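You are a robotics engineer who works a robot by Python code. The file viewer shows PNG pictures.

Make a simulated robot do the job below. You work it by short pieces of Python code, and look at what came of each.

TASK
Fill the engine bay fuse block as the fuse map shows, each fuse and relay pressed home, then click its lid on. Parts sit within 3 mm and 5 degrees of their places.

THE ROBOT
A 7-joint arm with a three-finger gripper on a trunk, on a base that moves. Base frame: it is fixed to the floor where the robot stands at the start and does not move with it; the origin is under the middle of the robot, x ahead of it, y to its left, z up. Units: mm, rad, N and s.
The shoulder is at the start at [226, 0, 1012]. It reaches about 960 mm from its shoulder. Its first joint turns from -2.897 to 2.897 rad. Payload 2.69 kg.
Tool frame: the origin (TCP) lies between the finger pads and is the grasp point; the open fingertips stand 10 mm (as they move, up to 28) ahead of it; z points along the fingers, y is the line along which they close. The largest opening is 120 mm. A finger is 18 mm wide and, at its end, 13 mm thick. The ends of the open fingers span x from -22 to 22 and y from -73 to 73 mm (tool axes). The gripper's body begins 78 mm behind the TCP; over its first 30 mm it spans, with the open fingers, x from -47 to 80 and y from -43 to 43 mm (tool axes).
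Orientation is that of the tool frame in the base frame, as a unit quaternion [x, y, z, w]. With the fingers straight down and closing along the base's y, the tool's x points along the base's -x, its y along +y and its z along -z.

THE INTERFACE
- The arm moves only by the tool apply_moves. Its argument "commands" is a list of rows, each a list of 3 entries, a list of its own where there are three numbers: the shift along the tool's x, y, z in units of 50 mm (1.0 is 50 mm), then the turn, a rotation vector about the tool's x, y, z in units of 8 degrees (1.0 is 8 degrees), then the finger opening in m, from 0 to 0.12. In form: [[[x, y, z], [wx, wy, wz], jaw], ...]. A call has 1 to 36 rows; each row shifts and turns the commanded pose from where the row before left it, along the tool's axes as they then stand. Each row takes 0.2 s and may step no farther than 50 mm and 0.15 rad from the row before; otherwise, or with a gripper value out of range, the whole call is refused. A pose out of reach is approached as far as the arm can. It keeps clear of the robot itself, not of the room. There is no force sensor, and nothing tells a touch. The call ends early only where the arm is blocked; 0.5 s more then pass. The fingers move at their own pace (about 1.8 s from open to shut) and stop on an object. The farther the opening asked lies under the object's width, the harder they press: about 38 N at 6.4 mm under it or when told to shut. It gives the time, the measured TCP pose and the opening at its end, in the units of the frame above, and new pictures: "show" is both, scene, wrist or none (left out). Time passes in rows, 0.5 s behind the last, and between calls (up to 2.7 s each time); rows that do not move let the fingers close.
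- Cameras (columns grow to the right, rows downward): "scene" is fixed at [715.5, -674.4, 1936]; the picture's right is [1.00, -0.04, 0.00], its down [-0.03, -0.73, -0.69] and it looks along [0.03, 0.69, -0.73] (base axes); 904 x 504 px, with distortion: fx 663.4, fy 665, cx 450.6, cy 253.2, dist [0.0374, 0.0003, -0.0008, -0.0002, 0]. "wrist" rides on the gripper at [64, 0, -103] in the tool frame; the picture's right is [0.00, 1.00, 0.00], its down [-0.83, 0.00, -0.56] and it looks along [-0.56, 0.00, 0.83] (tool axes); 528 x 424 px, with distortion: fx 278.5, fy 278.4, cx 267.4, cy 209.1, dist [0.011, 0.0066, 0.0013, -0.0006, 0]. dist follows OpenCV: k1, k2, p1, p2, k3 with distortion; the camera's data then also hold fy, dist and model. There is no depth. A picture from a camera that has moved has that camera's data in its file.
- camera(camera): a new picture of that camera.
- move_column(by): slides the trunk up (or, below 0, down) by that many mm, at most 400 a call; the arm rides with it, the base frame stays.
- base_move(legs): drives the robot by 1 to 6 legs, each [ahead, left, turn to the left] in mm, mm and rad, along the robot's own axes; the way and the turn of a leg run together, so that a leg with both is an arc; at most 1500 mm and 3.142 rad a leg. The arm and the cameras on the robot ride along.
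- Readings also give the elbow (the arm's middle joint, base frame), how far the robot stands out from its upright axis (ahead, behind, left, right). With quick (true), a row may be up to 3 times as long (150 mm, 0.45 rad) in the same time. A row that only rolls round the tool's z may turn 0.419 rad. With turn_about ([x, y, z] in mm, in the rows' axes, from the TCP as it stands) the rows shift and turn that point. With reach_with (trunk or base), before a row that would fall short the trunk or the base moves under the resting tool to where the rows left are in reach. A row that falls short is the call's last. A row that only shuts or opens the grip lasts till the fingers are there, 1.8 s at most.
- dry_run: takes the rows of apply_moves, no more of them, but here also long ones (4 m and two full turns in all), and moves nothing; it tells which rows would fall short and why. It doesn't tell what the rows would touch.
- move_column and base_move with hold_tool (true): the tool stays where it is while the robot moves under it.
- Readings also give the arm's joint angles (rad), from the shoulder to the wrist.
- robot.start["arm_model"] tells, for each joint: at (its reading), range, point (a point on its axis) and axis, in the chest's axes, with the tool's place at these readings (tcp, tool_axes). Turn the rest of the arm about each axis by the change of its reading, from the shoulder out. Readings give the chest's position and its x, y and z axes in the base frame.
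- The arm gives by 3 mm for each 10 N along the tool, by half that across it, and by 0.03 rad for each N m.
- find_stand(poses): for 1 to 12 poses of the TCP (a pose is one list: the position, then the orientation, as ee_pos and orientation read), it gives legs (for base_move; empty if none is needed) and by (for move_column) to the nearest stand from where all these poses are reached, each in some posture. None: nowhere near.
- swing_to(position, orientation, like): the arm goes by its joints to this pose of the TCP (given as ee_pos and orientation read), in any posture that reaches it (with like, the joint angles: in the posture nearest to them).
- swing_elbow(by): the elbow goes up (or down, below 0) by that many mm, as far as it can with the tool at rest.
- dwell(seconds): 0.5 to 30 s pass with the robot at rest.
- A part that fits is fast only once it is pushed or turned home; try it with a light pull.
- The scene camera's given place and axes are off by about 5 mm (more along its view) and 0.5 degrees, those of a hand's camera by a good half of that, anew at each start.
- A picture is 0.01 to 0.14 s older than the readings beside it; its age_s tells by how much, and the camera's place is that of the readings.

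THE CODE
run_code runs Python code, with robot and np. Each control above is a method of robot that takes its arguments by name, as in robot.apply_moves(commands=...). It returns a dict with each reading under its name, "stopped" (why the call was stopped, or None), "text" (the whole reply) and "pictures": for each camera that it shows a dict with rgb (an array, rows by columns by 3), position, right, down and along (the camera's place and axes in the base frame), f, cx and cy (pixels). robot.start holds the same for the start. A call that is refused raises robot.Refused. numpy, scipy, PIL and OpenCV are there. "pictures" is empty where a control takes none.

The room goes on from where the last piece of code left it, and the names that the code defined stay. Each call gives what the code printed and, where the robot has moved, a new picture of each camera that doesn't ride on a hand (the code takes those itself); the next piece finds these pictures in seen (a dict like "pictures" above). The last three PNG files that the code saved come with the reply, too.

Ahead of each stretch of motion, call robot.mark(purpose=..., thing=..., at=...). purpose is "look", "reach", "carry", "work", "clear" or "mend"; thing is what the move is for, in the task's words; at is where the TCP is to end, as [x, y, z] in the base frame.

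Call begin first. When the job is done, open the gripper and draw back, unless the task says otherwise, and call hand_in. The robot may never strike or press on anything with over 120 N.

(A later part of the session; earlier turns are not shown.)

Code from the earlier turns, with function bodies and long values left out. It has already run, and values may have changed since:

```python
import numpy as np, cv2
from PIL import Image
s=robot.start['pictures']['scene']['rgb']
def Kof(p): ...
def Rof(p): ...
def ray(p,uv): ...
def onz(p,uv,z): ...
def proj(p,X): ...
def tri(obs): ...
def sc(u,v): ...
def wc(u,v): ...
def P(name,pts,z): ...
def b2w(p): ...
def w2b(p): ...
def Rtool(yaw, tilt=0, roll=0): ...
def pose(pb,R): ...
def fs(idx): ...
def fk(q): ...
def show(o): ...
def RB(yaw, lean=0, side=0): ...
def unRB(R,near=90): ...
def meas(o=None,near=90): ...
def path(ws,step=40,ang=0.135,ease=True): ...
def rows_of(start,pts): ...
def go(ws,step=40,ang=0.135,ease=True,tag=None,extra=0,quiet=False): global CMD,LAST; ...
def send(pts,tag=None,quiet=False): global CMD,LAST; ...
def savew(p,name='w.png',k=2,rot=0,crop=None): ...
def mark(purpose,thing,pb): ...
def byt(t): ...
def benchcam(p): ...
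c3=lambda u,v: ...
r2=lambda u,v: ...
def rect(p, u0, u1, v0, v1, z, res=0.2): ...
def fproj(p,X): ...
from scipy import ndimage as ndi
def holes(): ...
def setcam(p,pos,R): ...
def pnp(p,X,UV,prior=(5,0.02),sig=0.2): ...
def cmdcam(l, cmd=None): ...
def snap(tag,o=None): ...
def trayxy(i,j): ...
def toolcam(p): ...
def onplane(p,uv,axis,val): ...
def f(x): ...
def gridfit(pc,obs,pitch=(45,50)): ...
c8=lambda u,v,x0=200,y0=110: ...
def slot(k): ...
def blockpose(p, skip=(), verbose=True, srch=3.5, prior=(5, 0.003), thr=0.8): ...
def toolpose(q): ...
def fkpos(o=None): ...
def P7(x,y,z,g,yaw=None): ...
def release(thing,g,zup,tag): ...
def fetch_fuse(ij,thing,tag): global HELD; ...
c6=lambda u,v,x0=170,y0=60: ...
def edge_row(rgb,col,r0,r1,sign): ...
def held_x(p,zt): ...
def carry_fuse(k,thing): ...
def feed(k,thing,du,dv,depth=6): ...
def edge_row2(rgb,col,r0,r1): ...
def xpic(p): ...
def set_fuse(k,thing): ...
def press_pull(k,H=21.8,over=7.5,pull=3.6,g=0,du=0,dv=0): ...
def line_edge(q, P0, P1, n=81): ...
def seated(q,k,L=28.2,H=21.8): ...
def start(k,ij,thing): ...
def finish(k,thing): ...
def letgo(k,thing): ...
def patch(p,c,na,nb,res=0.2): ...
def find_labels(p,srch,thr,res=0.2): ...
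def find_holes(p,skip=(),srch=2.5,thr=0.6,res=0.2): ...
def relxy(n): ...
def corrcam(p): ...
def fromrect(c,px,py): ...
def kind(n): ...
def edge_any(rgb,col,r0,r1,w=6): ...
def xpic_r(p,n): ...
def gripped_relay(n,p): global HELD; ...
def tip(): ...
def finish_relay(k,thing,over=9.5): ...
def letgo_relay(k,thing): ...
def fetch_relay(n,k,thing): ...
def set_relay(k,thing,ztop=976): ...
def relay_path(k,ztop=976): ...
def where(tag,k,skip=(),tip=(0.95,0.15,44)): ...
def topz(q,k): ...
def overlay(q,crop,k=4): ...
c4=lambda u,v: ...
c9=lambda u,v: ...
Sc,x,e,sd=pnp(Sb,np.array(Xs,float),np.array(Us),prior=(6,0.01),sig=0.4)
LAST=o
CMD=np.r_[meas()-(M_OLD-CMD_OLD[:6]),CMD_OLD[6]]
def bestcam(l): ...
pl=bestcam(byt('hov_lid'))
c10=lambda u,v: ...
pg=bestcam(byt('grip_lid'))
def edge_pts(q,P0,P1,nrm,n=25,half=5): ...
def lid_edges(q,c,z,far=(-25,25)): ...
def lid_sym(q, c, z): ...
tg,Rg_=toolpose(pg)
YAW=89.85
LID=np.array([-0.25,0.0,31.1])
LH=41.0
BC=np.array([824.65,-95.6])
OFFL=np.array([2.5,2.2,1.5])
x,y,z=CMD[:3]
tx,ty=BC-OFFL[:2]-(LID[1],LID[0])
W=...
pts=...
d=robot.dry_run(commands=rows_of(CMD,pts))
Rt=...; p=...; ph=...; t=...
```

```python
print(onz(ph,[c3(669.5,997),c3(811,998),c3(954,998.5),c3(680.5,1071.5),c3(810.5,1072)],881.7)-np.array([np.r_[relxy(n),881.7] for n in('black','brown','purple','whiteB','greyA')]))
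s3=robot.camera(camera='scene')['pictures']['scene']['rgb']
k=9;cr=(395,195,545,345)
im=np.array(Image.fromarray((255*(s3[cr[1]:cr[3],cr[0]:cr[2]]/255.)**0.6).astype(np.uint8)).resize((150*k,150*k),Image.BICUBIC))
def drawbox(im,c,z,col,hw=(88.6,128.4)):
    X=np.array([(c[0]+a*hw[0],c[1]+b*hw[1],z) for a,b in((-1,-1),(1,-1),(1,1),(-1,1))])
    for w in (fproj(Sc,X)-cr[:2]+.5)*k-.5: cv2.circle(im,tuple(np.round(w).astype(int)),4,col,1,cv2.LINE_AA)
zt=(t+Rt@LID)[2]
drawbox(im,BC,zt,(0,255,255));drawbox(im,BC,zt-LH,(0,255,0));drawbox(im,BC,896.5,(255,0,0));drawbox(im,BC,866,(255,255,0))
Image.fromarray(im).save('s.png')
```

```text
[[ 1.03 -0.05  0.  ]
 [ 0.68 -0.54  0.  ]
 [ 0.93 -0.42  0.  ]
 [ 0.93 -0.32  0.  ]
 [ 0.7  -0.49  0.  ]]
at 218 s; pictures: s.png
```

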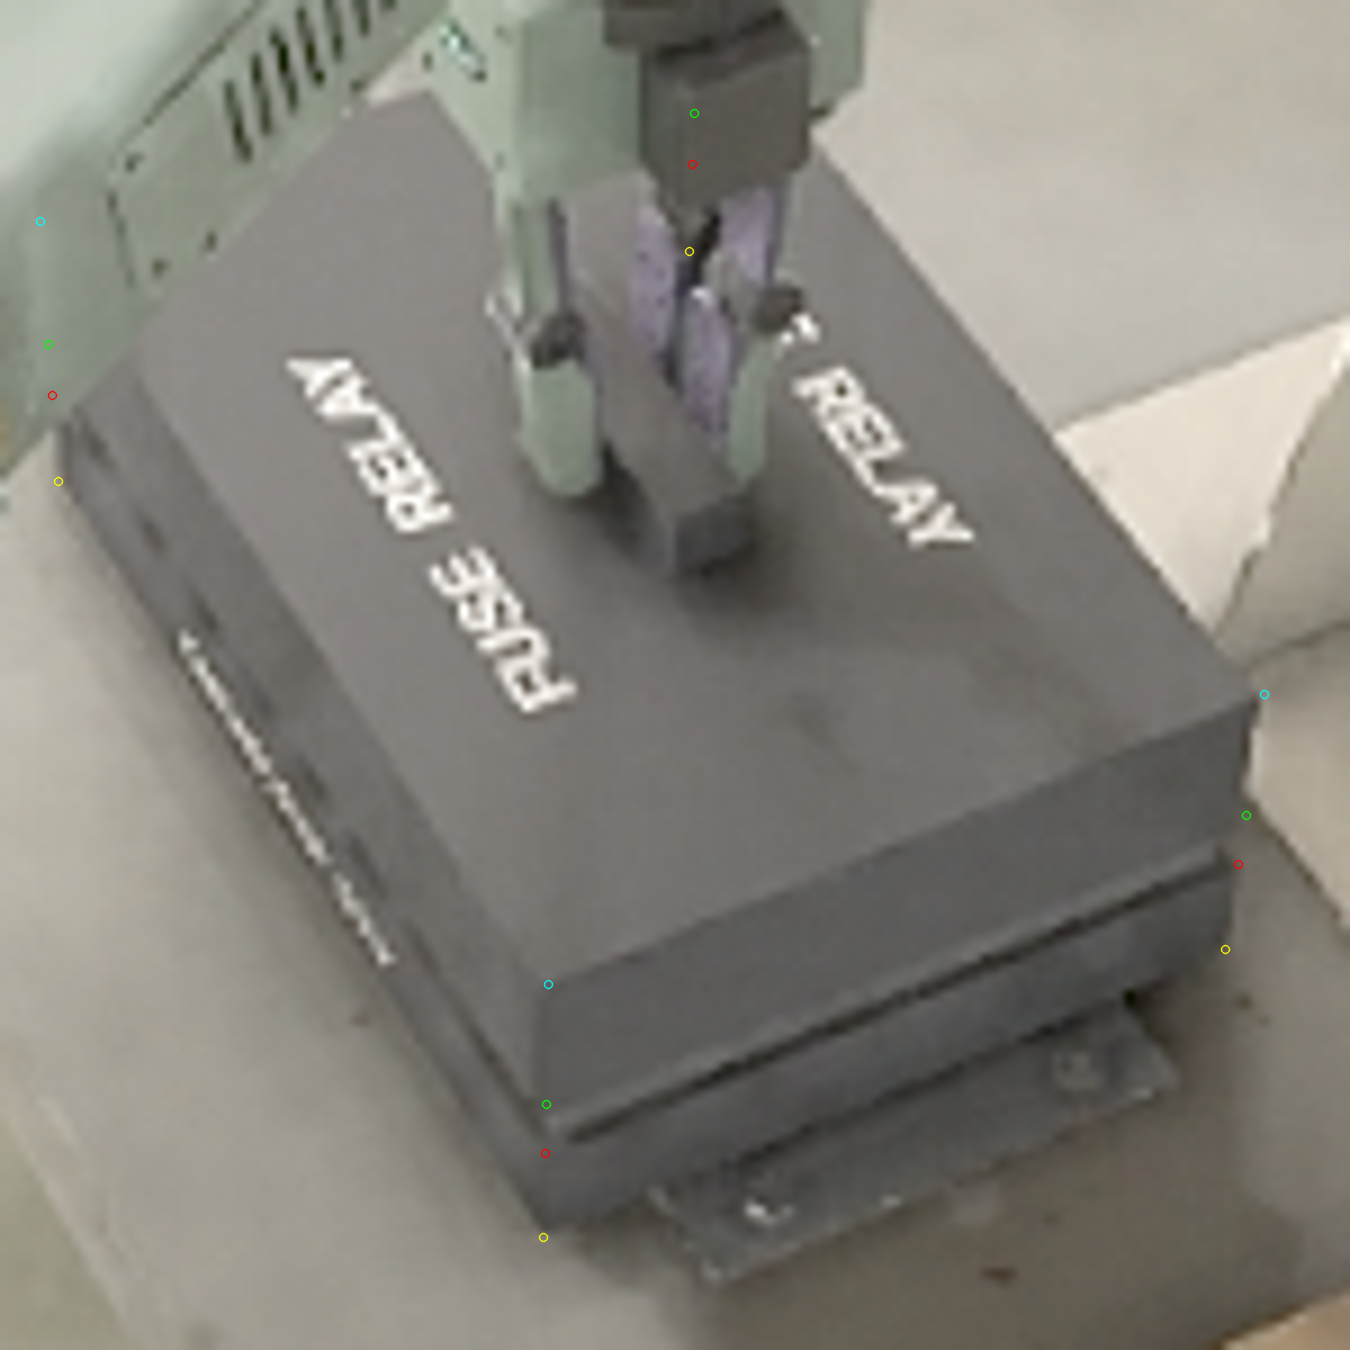

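```python
x,y,z=CMD[:3];x+=0.7;y+=0.5
def PL(z,g=0): return [x,y,z,YAW,0.22,0.2,g]
p=send([PL(980),PL(976.5),PL(973),PL(969.5)],tag='set_lid')
def lidstate(tag):
    c=bestcam(byt(tag));t,Rt=toolpose(c);e=t+Rt@(LID+(0,0,LH))-np.r_[BC,906.5];print('rim centre - plate top',e);return c,t,e
c,t,e=lidstate('set_lid');savew(p,'w1.png',k=2)
def scenecrop(name='s.png',zt=None):
    s3=robot.camera(camera='scene')['pictures']['scene']['rgb']
    im=np.array(Image.fromarray((255*(s3[cr[1]:cr[3],cr[0]:cr[2]]/255.)**0.6).astype(np.uint8)).resize((150*k,150*k),Image.BICUBIC))
    if zt: drawbox(im,BC,zt,(0,255,255));drawbox(im,BC,896.5,(255,0,0))
    Image.fromarray(im).save(name);return s3
scenecrop(zt=t[2]-31.1);
```

```text
t 218.7 n 4 stopped None meas [823.04 -97.9  971.3   89.75   0.1    0.06] err [ 0.19 -0.85  1.8  -0.1  -0.12 -0.14] grip 21.8
set_lid cam [1.17 2.06 3.56] fk [0.95 2.56 3.87] ee [1.51 0.96 2.93] [89.95  0.03 -0.06]
rim centre - plate top [-0.55  0.09 -5.65]
at 219 s; pictures: scene, w1.png, s.png
```

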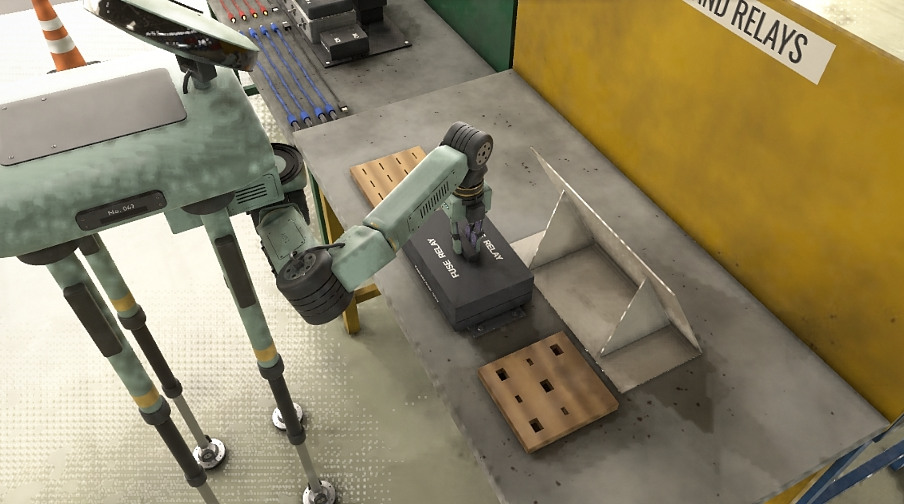

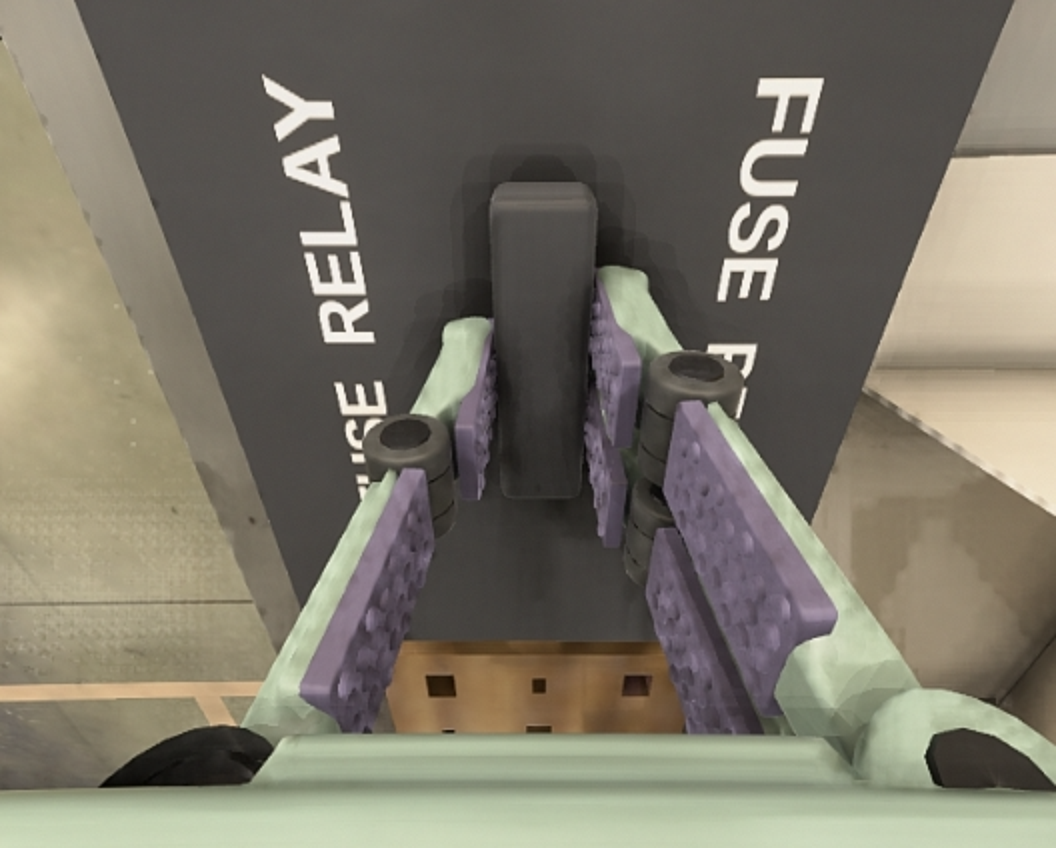

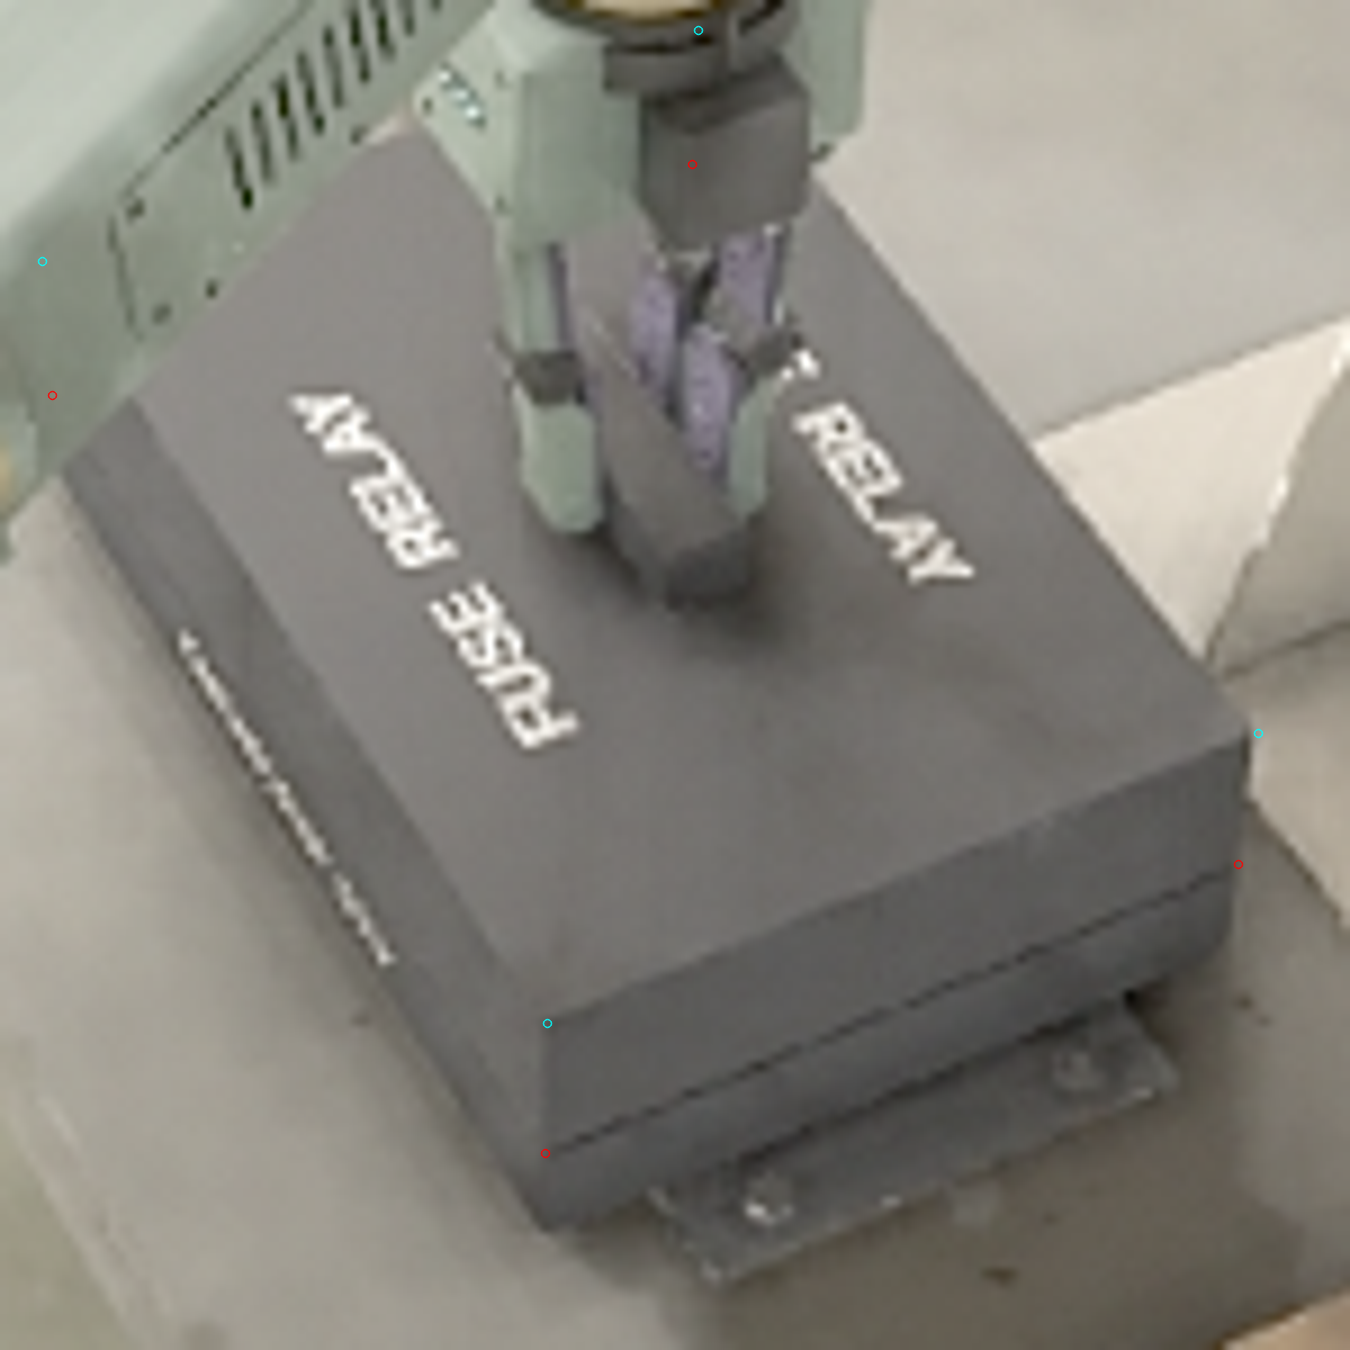

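```python
mark('work','lid',(x,y,968))
p=send([PL(964),PL(958),PL(953)],tag='press_lid')
c,t0,e=lidstate('press_lid');savew(p,'w1.png',k=2);sA=scenecrop(zt=t0[2]-31.1)
```

```text
t 219.6 n 3 stopped None meas [822.9  -97.73 971.3   89.75   0.85  -0.27] err [ 0.05 -0.68 18.3  -0.1   0.63 -0.47] grip 21.8
press_lid cam [ 1.49  0.89 19.04] fk [ 2.19  1.76 17.22] ee [ 1.37  1.13 19.43] [89.87  0.76 -0.45]
rim centre - plate top [ 0.84 -1.   -7.03]
at 220 s; pictures: scene, w1.png, s.png
```

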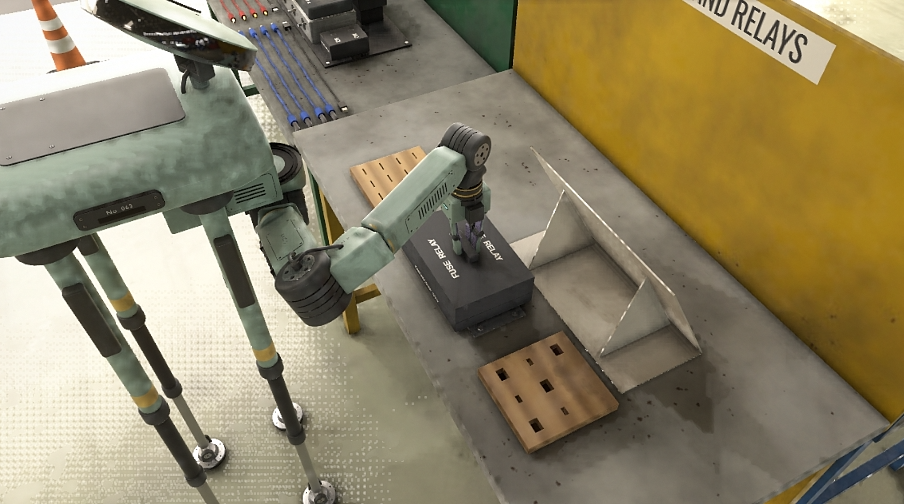

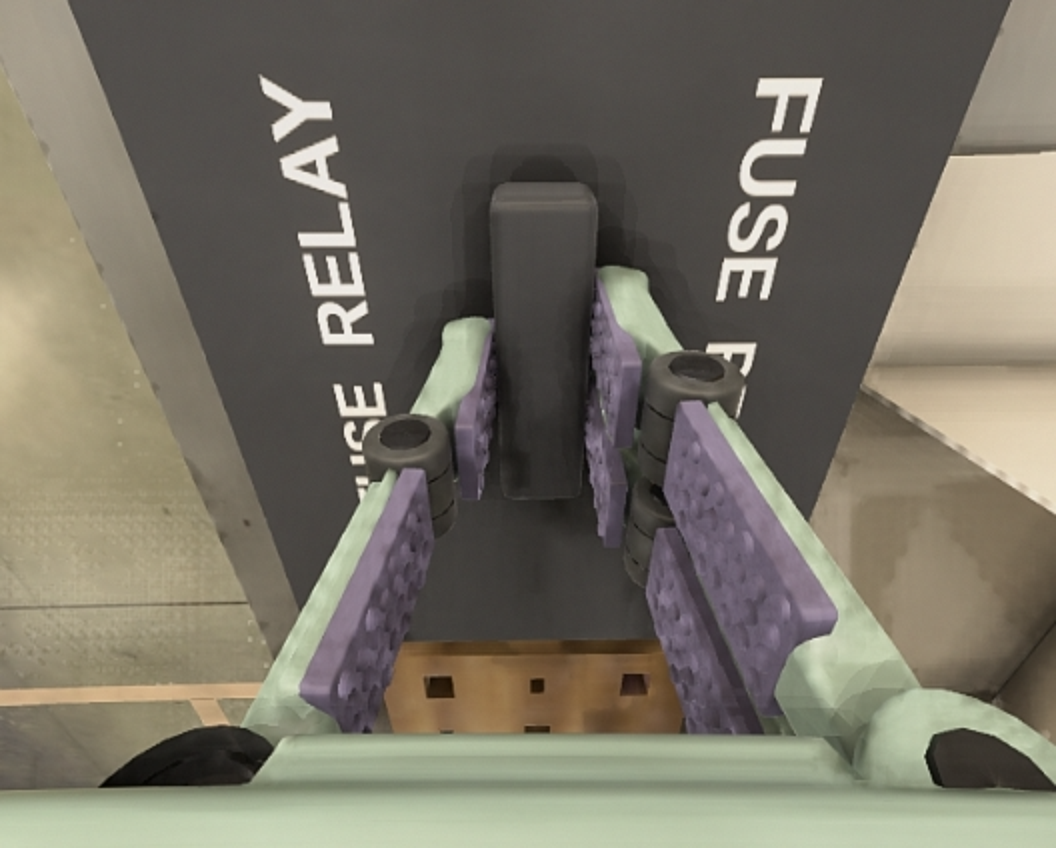

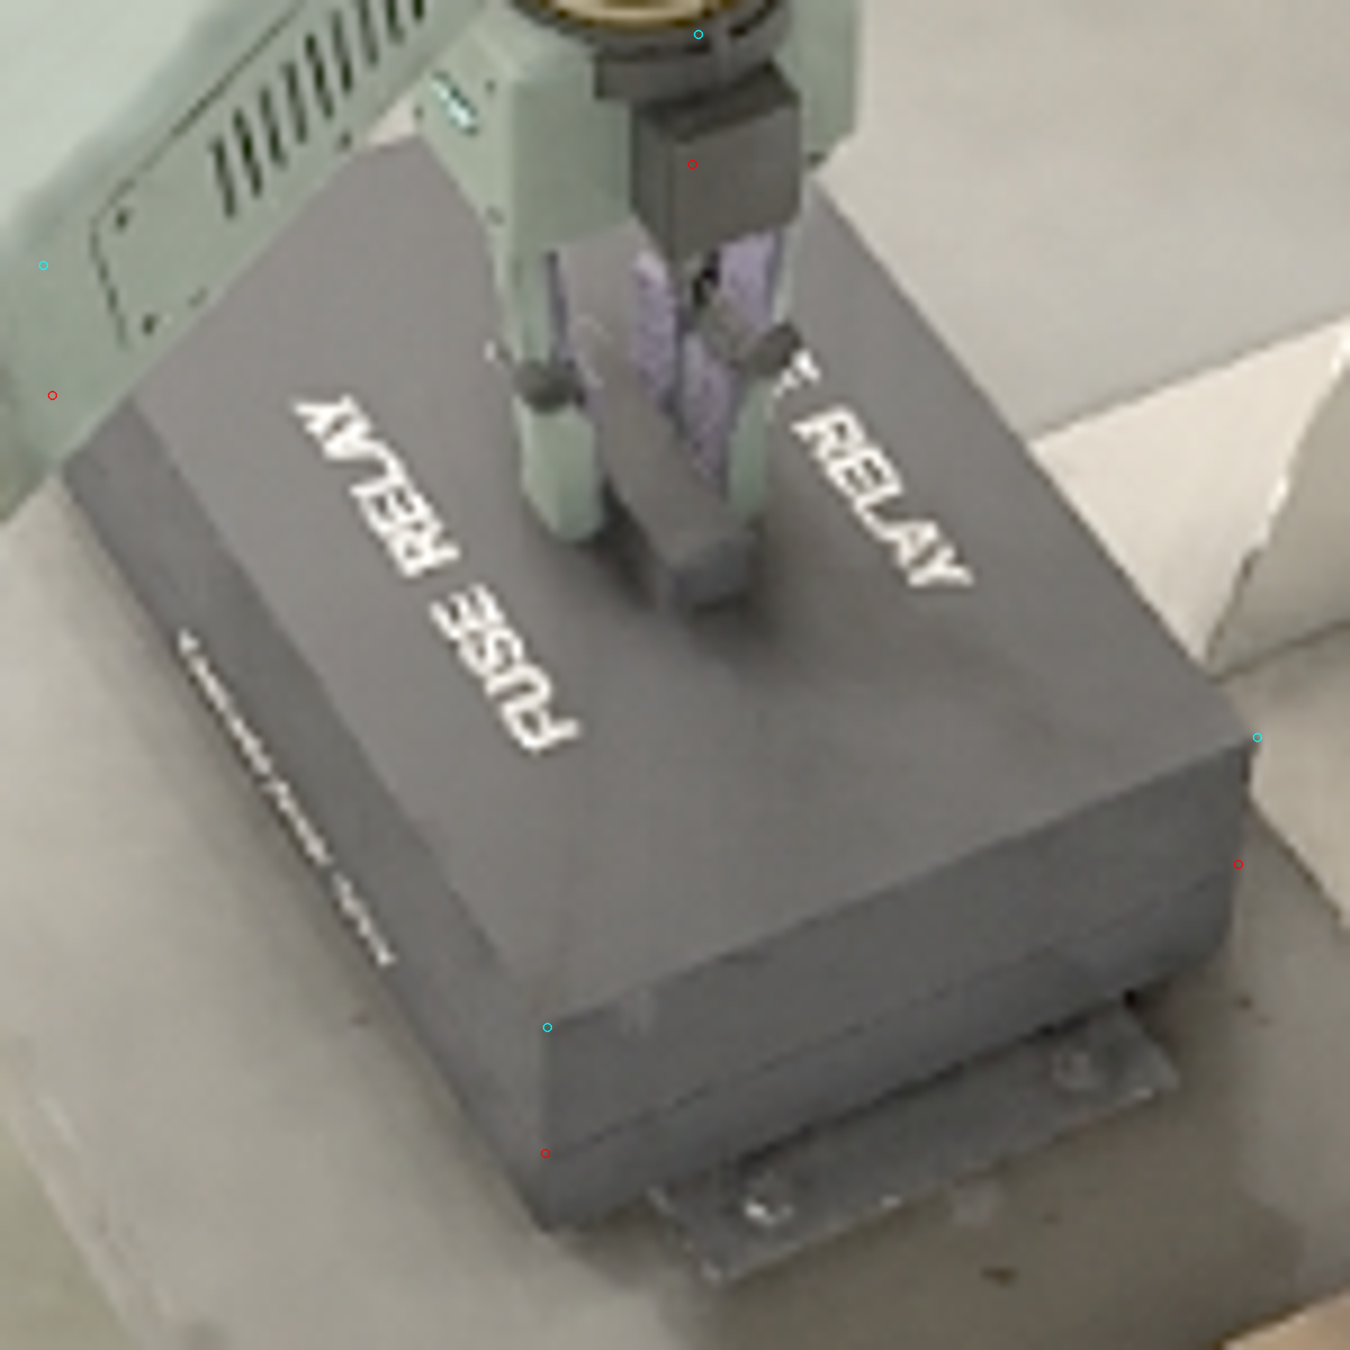

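```python
p=send([PL(961),PL(968),PL(973)],tag='pull_lid')
c,t1,e=lidstate('pull_lid');print('rose %.2f'%(t1[2]-t0[2]));sB=scenecrop(zt=t0[2]-31.1)
g=lambda s_:cv2.cvtColor(s_[250:280,425:462],cv2.COLOR_RGB2GRAY).astype(np.float32)
w=np.eye(2,3,dtype=np.float32);print('print shift in scene px',cv2.findTransformECC(g(sA),g(sB),w,cv2.MOTION_TRANSLATION)[1][:,2])
```

```text
t 220.4 n 3 stopped None meas [823.03 -97.68 971.    89.91   0.44  -0.26] err [ 0.18 -0.63 -2.    0.06  0.22 -0.46] grip 21.8
pull_lid cam [ 0.76  0.54 -0.6 ] fk [ 0.25  1.78 -0.47] ee [ 1.51  1.18 -0.87] [89.8   0.39 -0.52]
rim centre - plate top [-0.47 -1.18 -6.24]
rose 0.79
print shift in scene px [-0.    0.02]
at 220 s; pictures: scene, s.png
```

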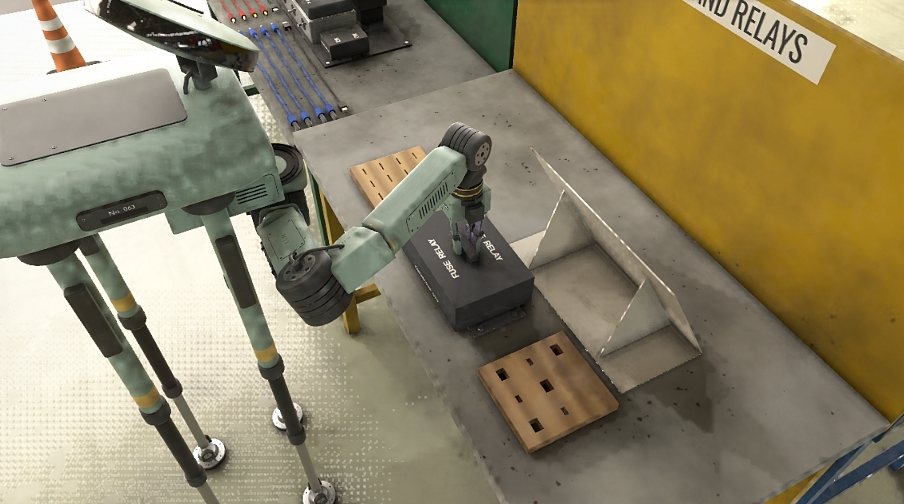

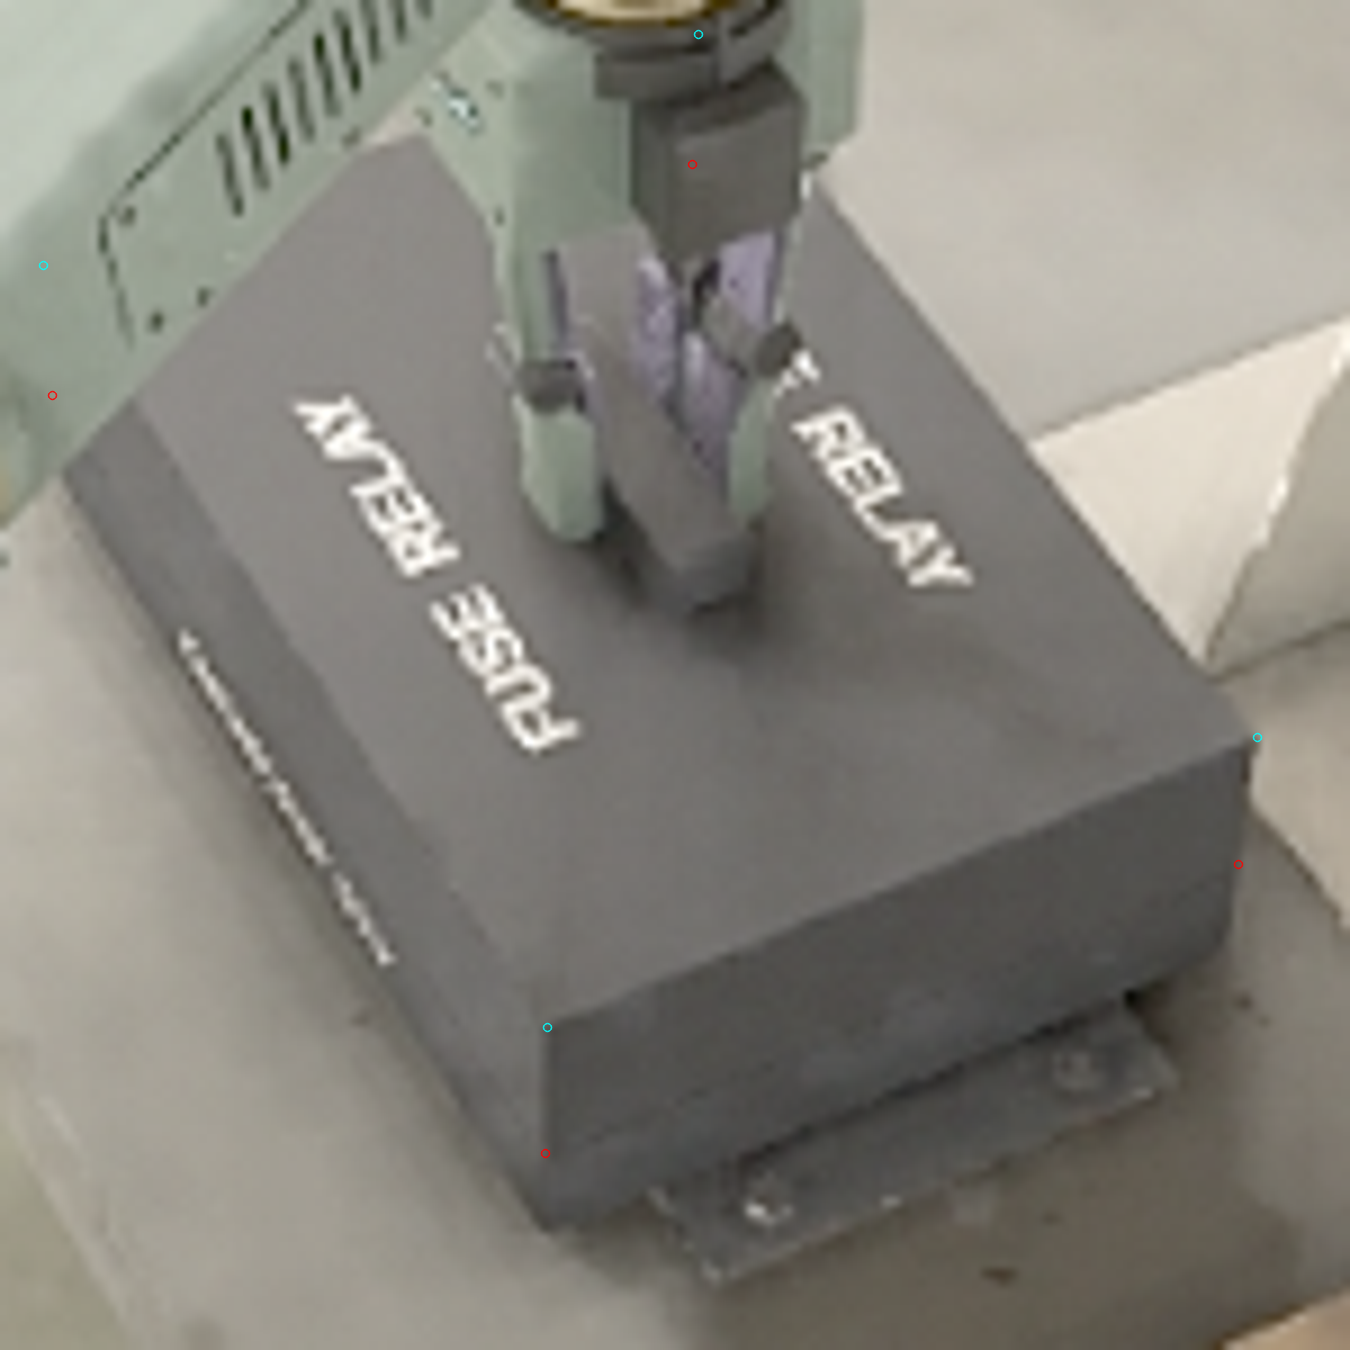

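```python
W=[P7(x,y,1000,120),P7(x-22,y-8,1045,120),P7(745,-135,1075,120)]
pts=np.r_[[PL(973,40)],path([PL(973,120)]+W,step=30)];pts[1:,6]=120
d=robot.dry_run(commands=rows_of(CMD,pts));print(d['text'],len(pts))
if 'every row' in d['text']:
    mark('clear','lid',W[-1])
    p=send(pts,tag='end');show(LAST);savew(p,'w1.png',k=2)
    sC=scenecrop(zt=t0[2]-31.1)
    w=np.eye(2,3,dtype=np.float32);g=lambda s_:cv2.cvtColor(s_[252:280,440:462],cv2.COLOR_RGB2GRAY).astype(np.float32)
    print('print shift in scene px',cv2.findTransformECC(g(sA),g(sC),w,cv2.MOTION_TRANSLATION)[1][:,2])
```

```text
every row is in reach 8
t 222.8 n 8 stopped None meas [ 746.6  -134.53 1077.     89.91    0.22   -0.13] err [ 1.6   0.47  2.    0.06  0.22 -0.13] grip 119.8
t 222.8 stopped None | bench tcp [ 746.6  -134.53 1077.  ] grip 119.8
  yaw 89.91 tool z (bench) [   0.38   -0.23 -100.  ] q [1.922, 1.92, -0.934, 1.948, -0.967, 1.972, -1.295] elbow [ 427.07 -191.53 1154.3 ] chest [ 412.64  128.44 1009.8 ]
print shift in scene px [ 0.04 -0.01]
at 223 s; pictures: scene, w1.png, s.png
```

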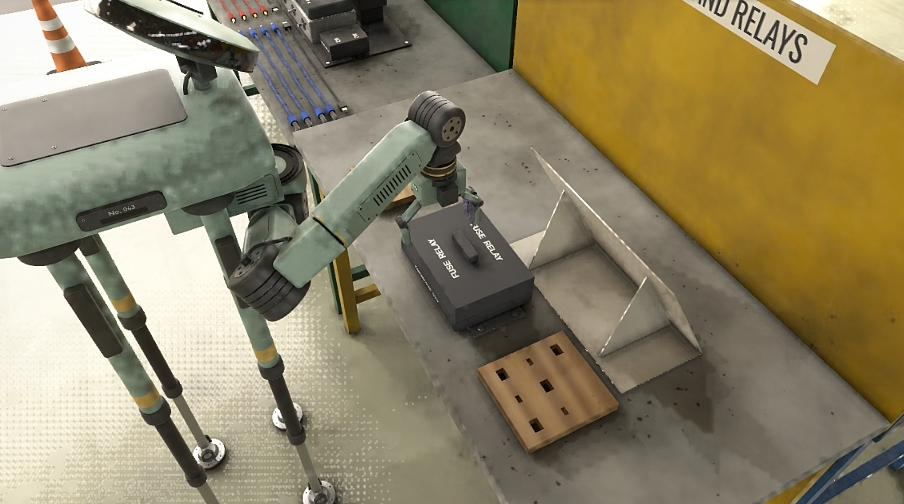

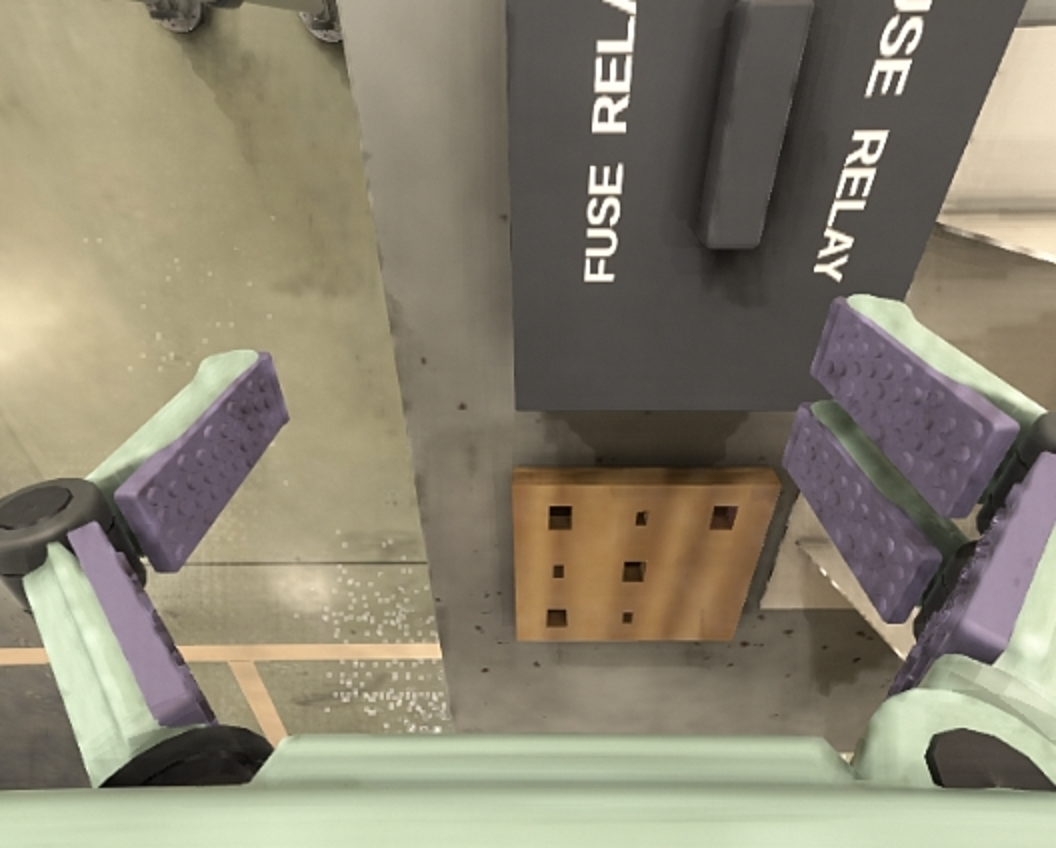

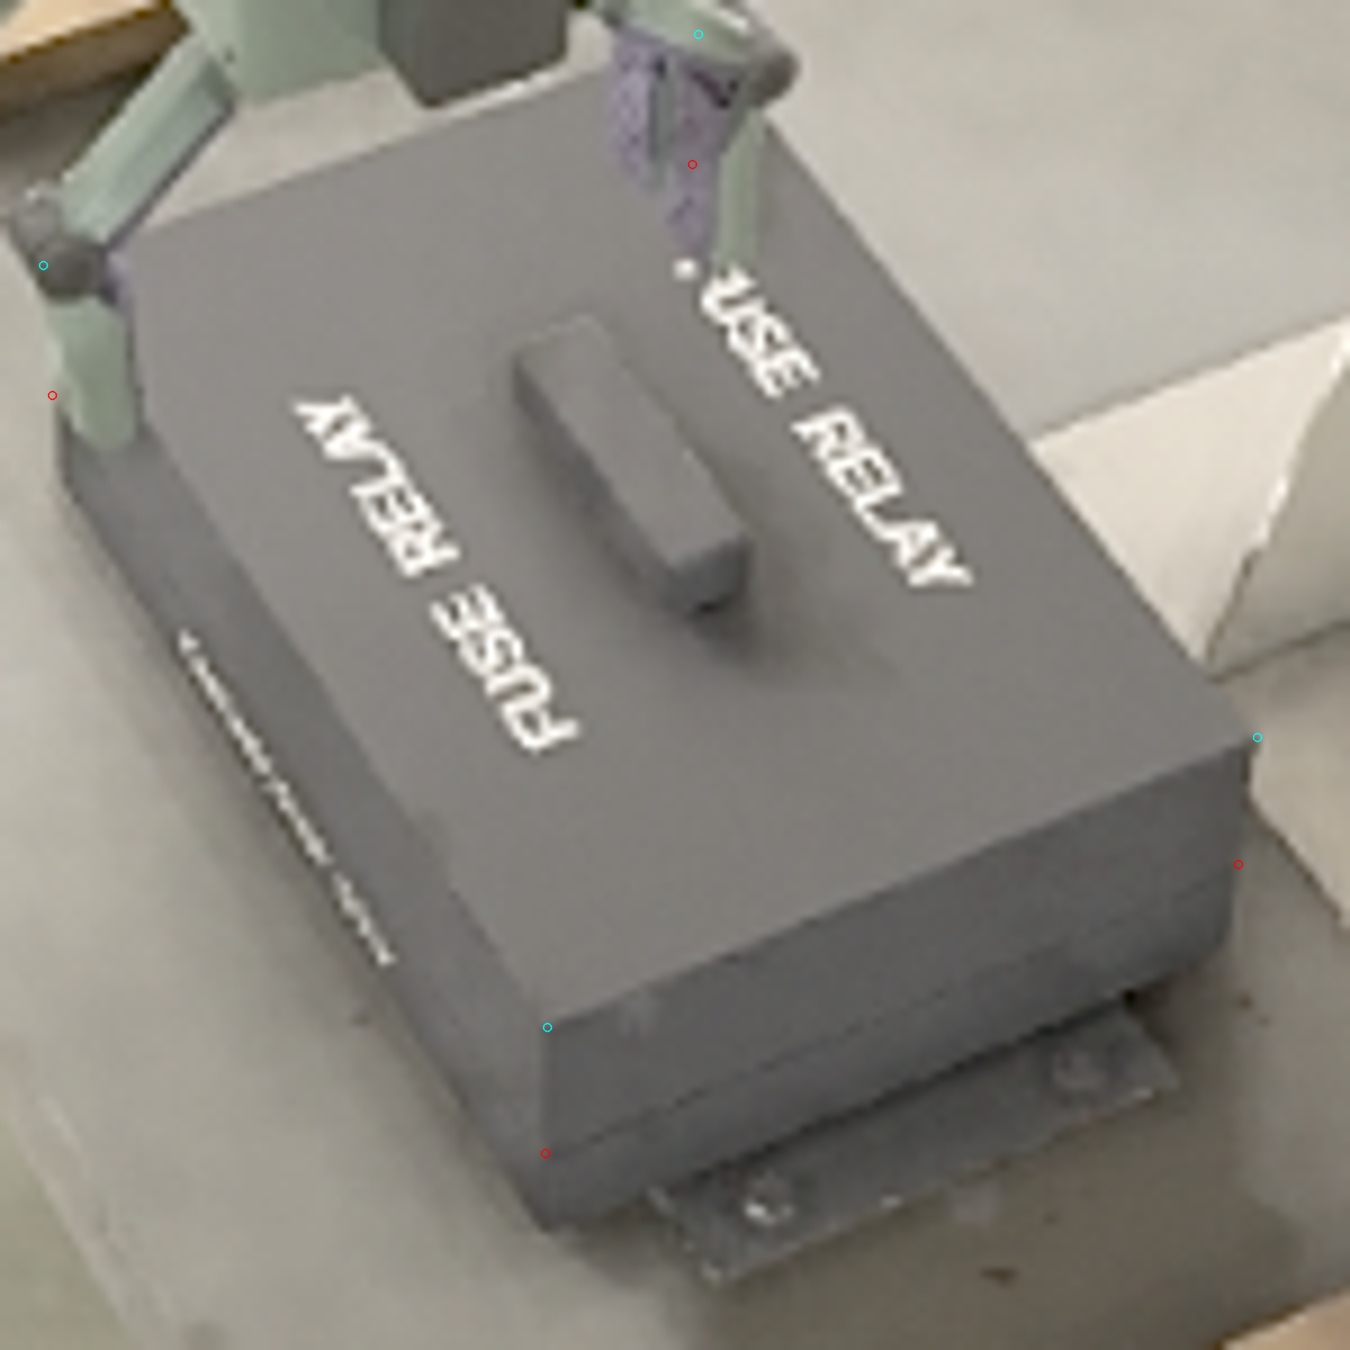

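```python
pe=bestcam(byt('end'));zt=940.8
Lf=edge_pts(pe,(BC[0]-88.6,BC[1]+15,zt),(BC[0]-88.6,BC[1]-120,zt),(1,0,0));Rg=edge_pts(pe,(BC[0]+88.6,BC[1]+15,zt),(BC[0]+88.6,BC[1]-65,zt),(1,0,0));Fa=edge_pts(pe,(BC[0]-80,BC[1]-128.4,zt),(BC[0]+50,BC[1]-128.4,zt),(0,1,0))
print('edges from block centre: near %.1f far %.1f end %.1f'%(np.median(Lf[:,0])-BC[0],np.median(Rg[:,0])-BC[0],np.median(Fa[:,1])-BC[1]),'turn %.2f deg'%-np.degrees(np.polyfit(Lf[:,1],Lf[:,0],1)[0]))
for nm,(r0,r1,c0,c1) in{'map stand':(270,400,590,715),'relay tray corner':(425,460,515,560)}.items():
    w=np.eye(2,3,dtype=np.float32);g=lambda s_:cv2.cvtColor(s_[r0:r1,c0:c1],cv2.COLOR_RGB2GRAY).astype(np.float32)
    print(nm,cv2.findTransformECC(g(s),g(sC),w,cv2.MOTION_TRANSLATION)[1][:,2])
```

```text
end cam [1.91 2.46 3.92] fk [1.55 3.11 5.31] ee [2.81 2.51 3.13] [89.93 -0.02 -0.19]
edges from block centre: near -89.9 far 87.6 end -127.6 turn 0.00 deg
map stand [ 0.08 -0.01]
relay tray corner [0.38 0.45]
at 223 s; pictures: none, as the robot has not moved
```

Request:
hand_in()

```text
Handed in.
```

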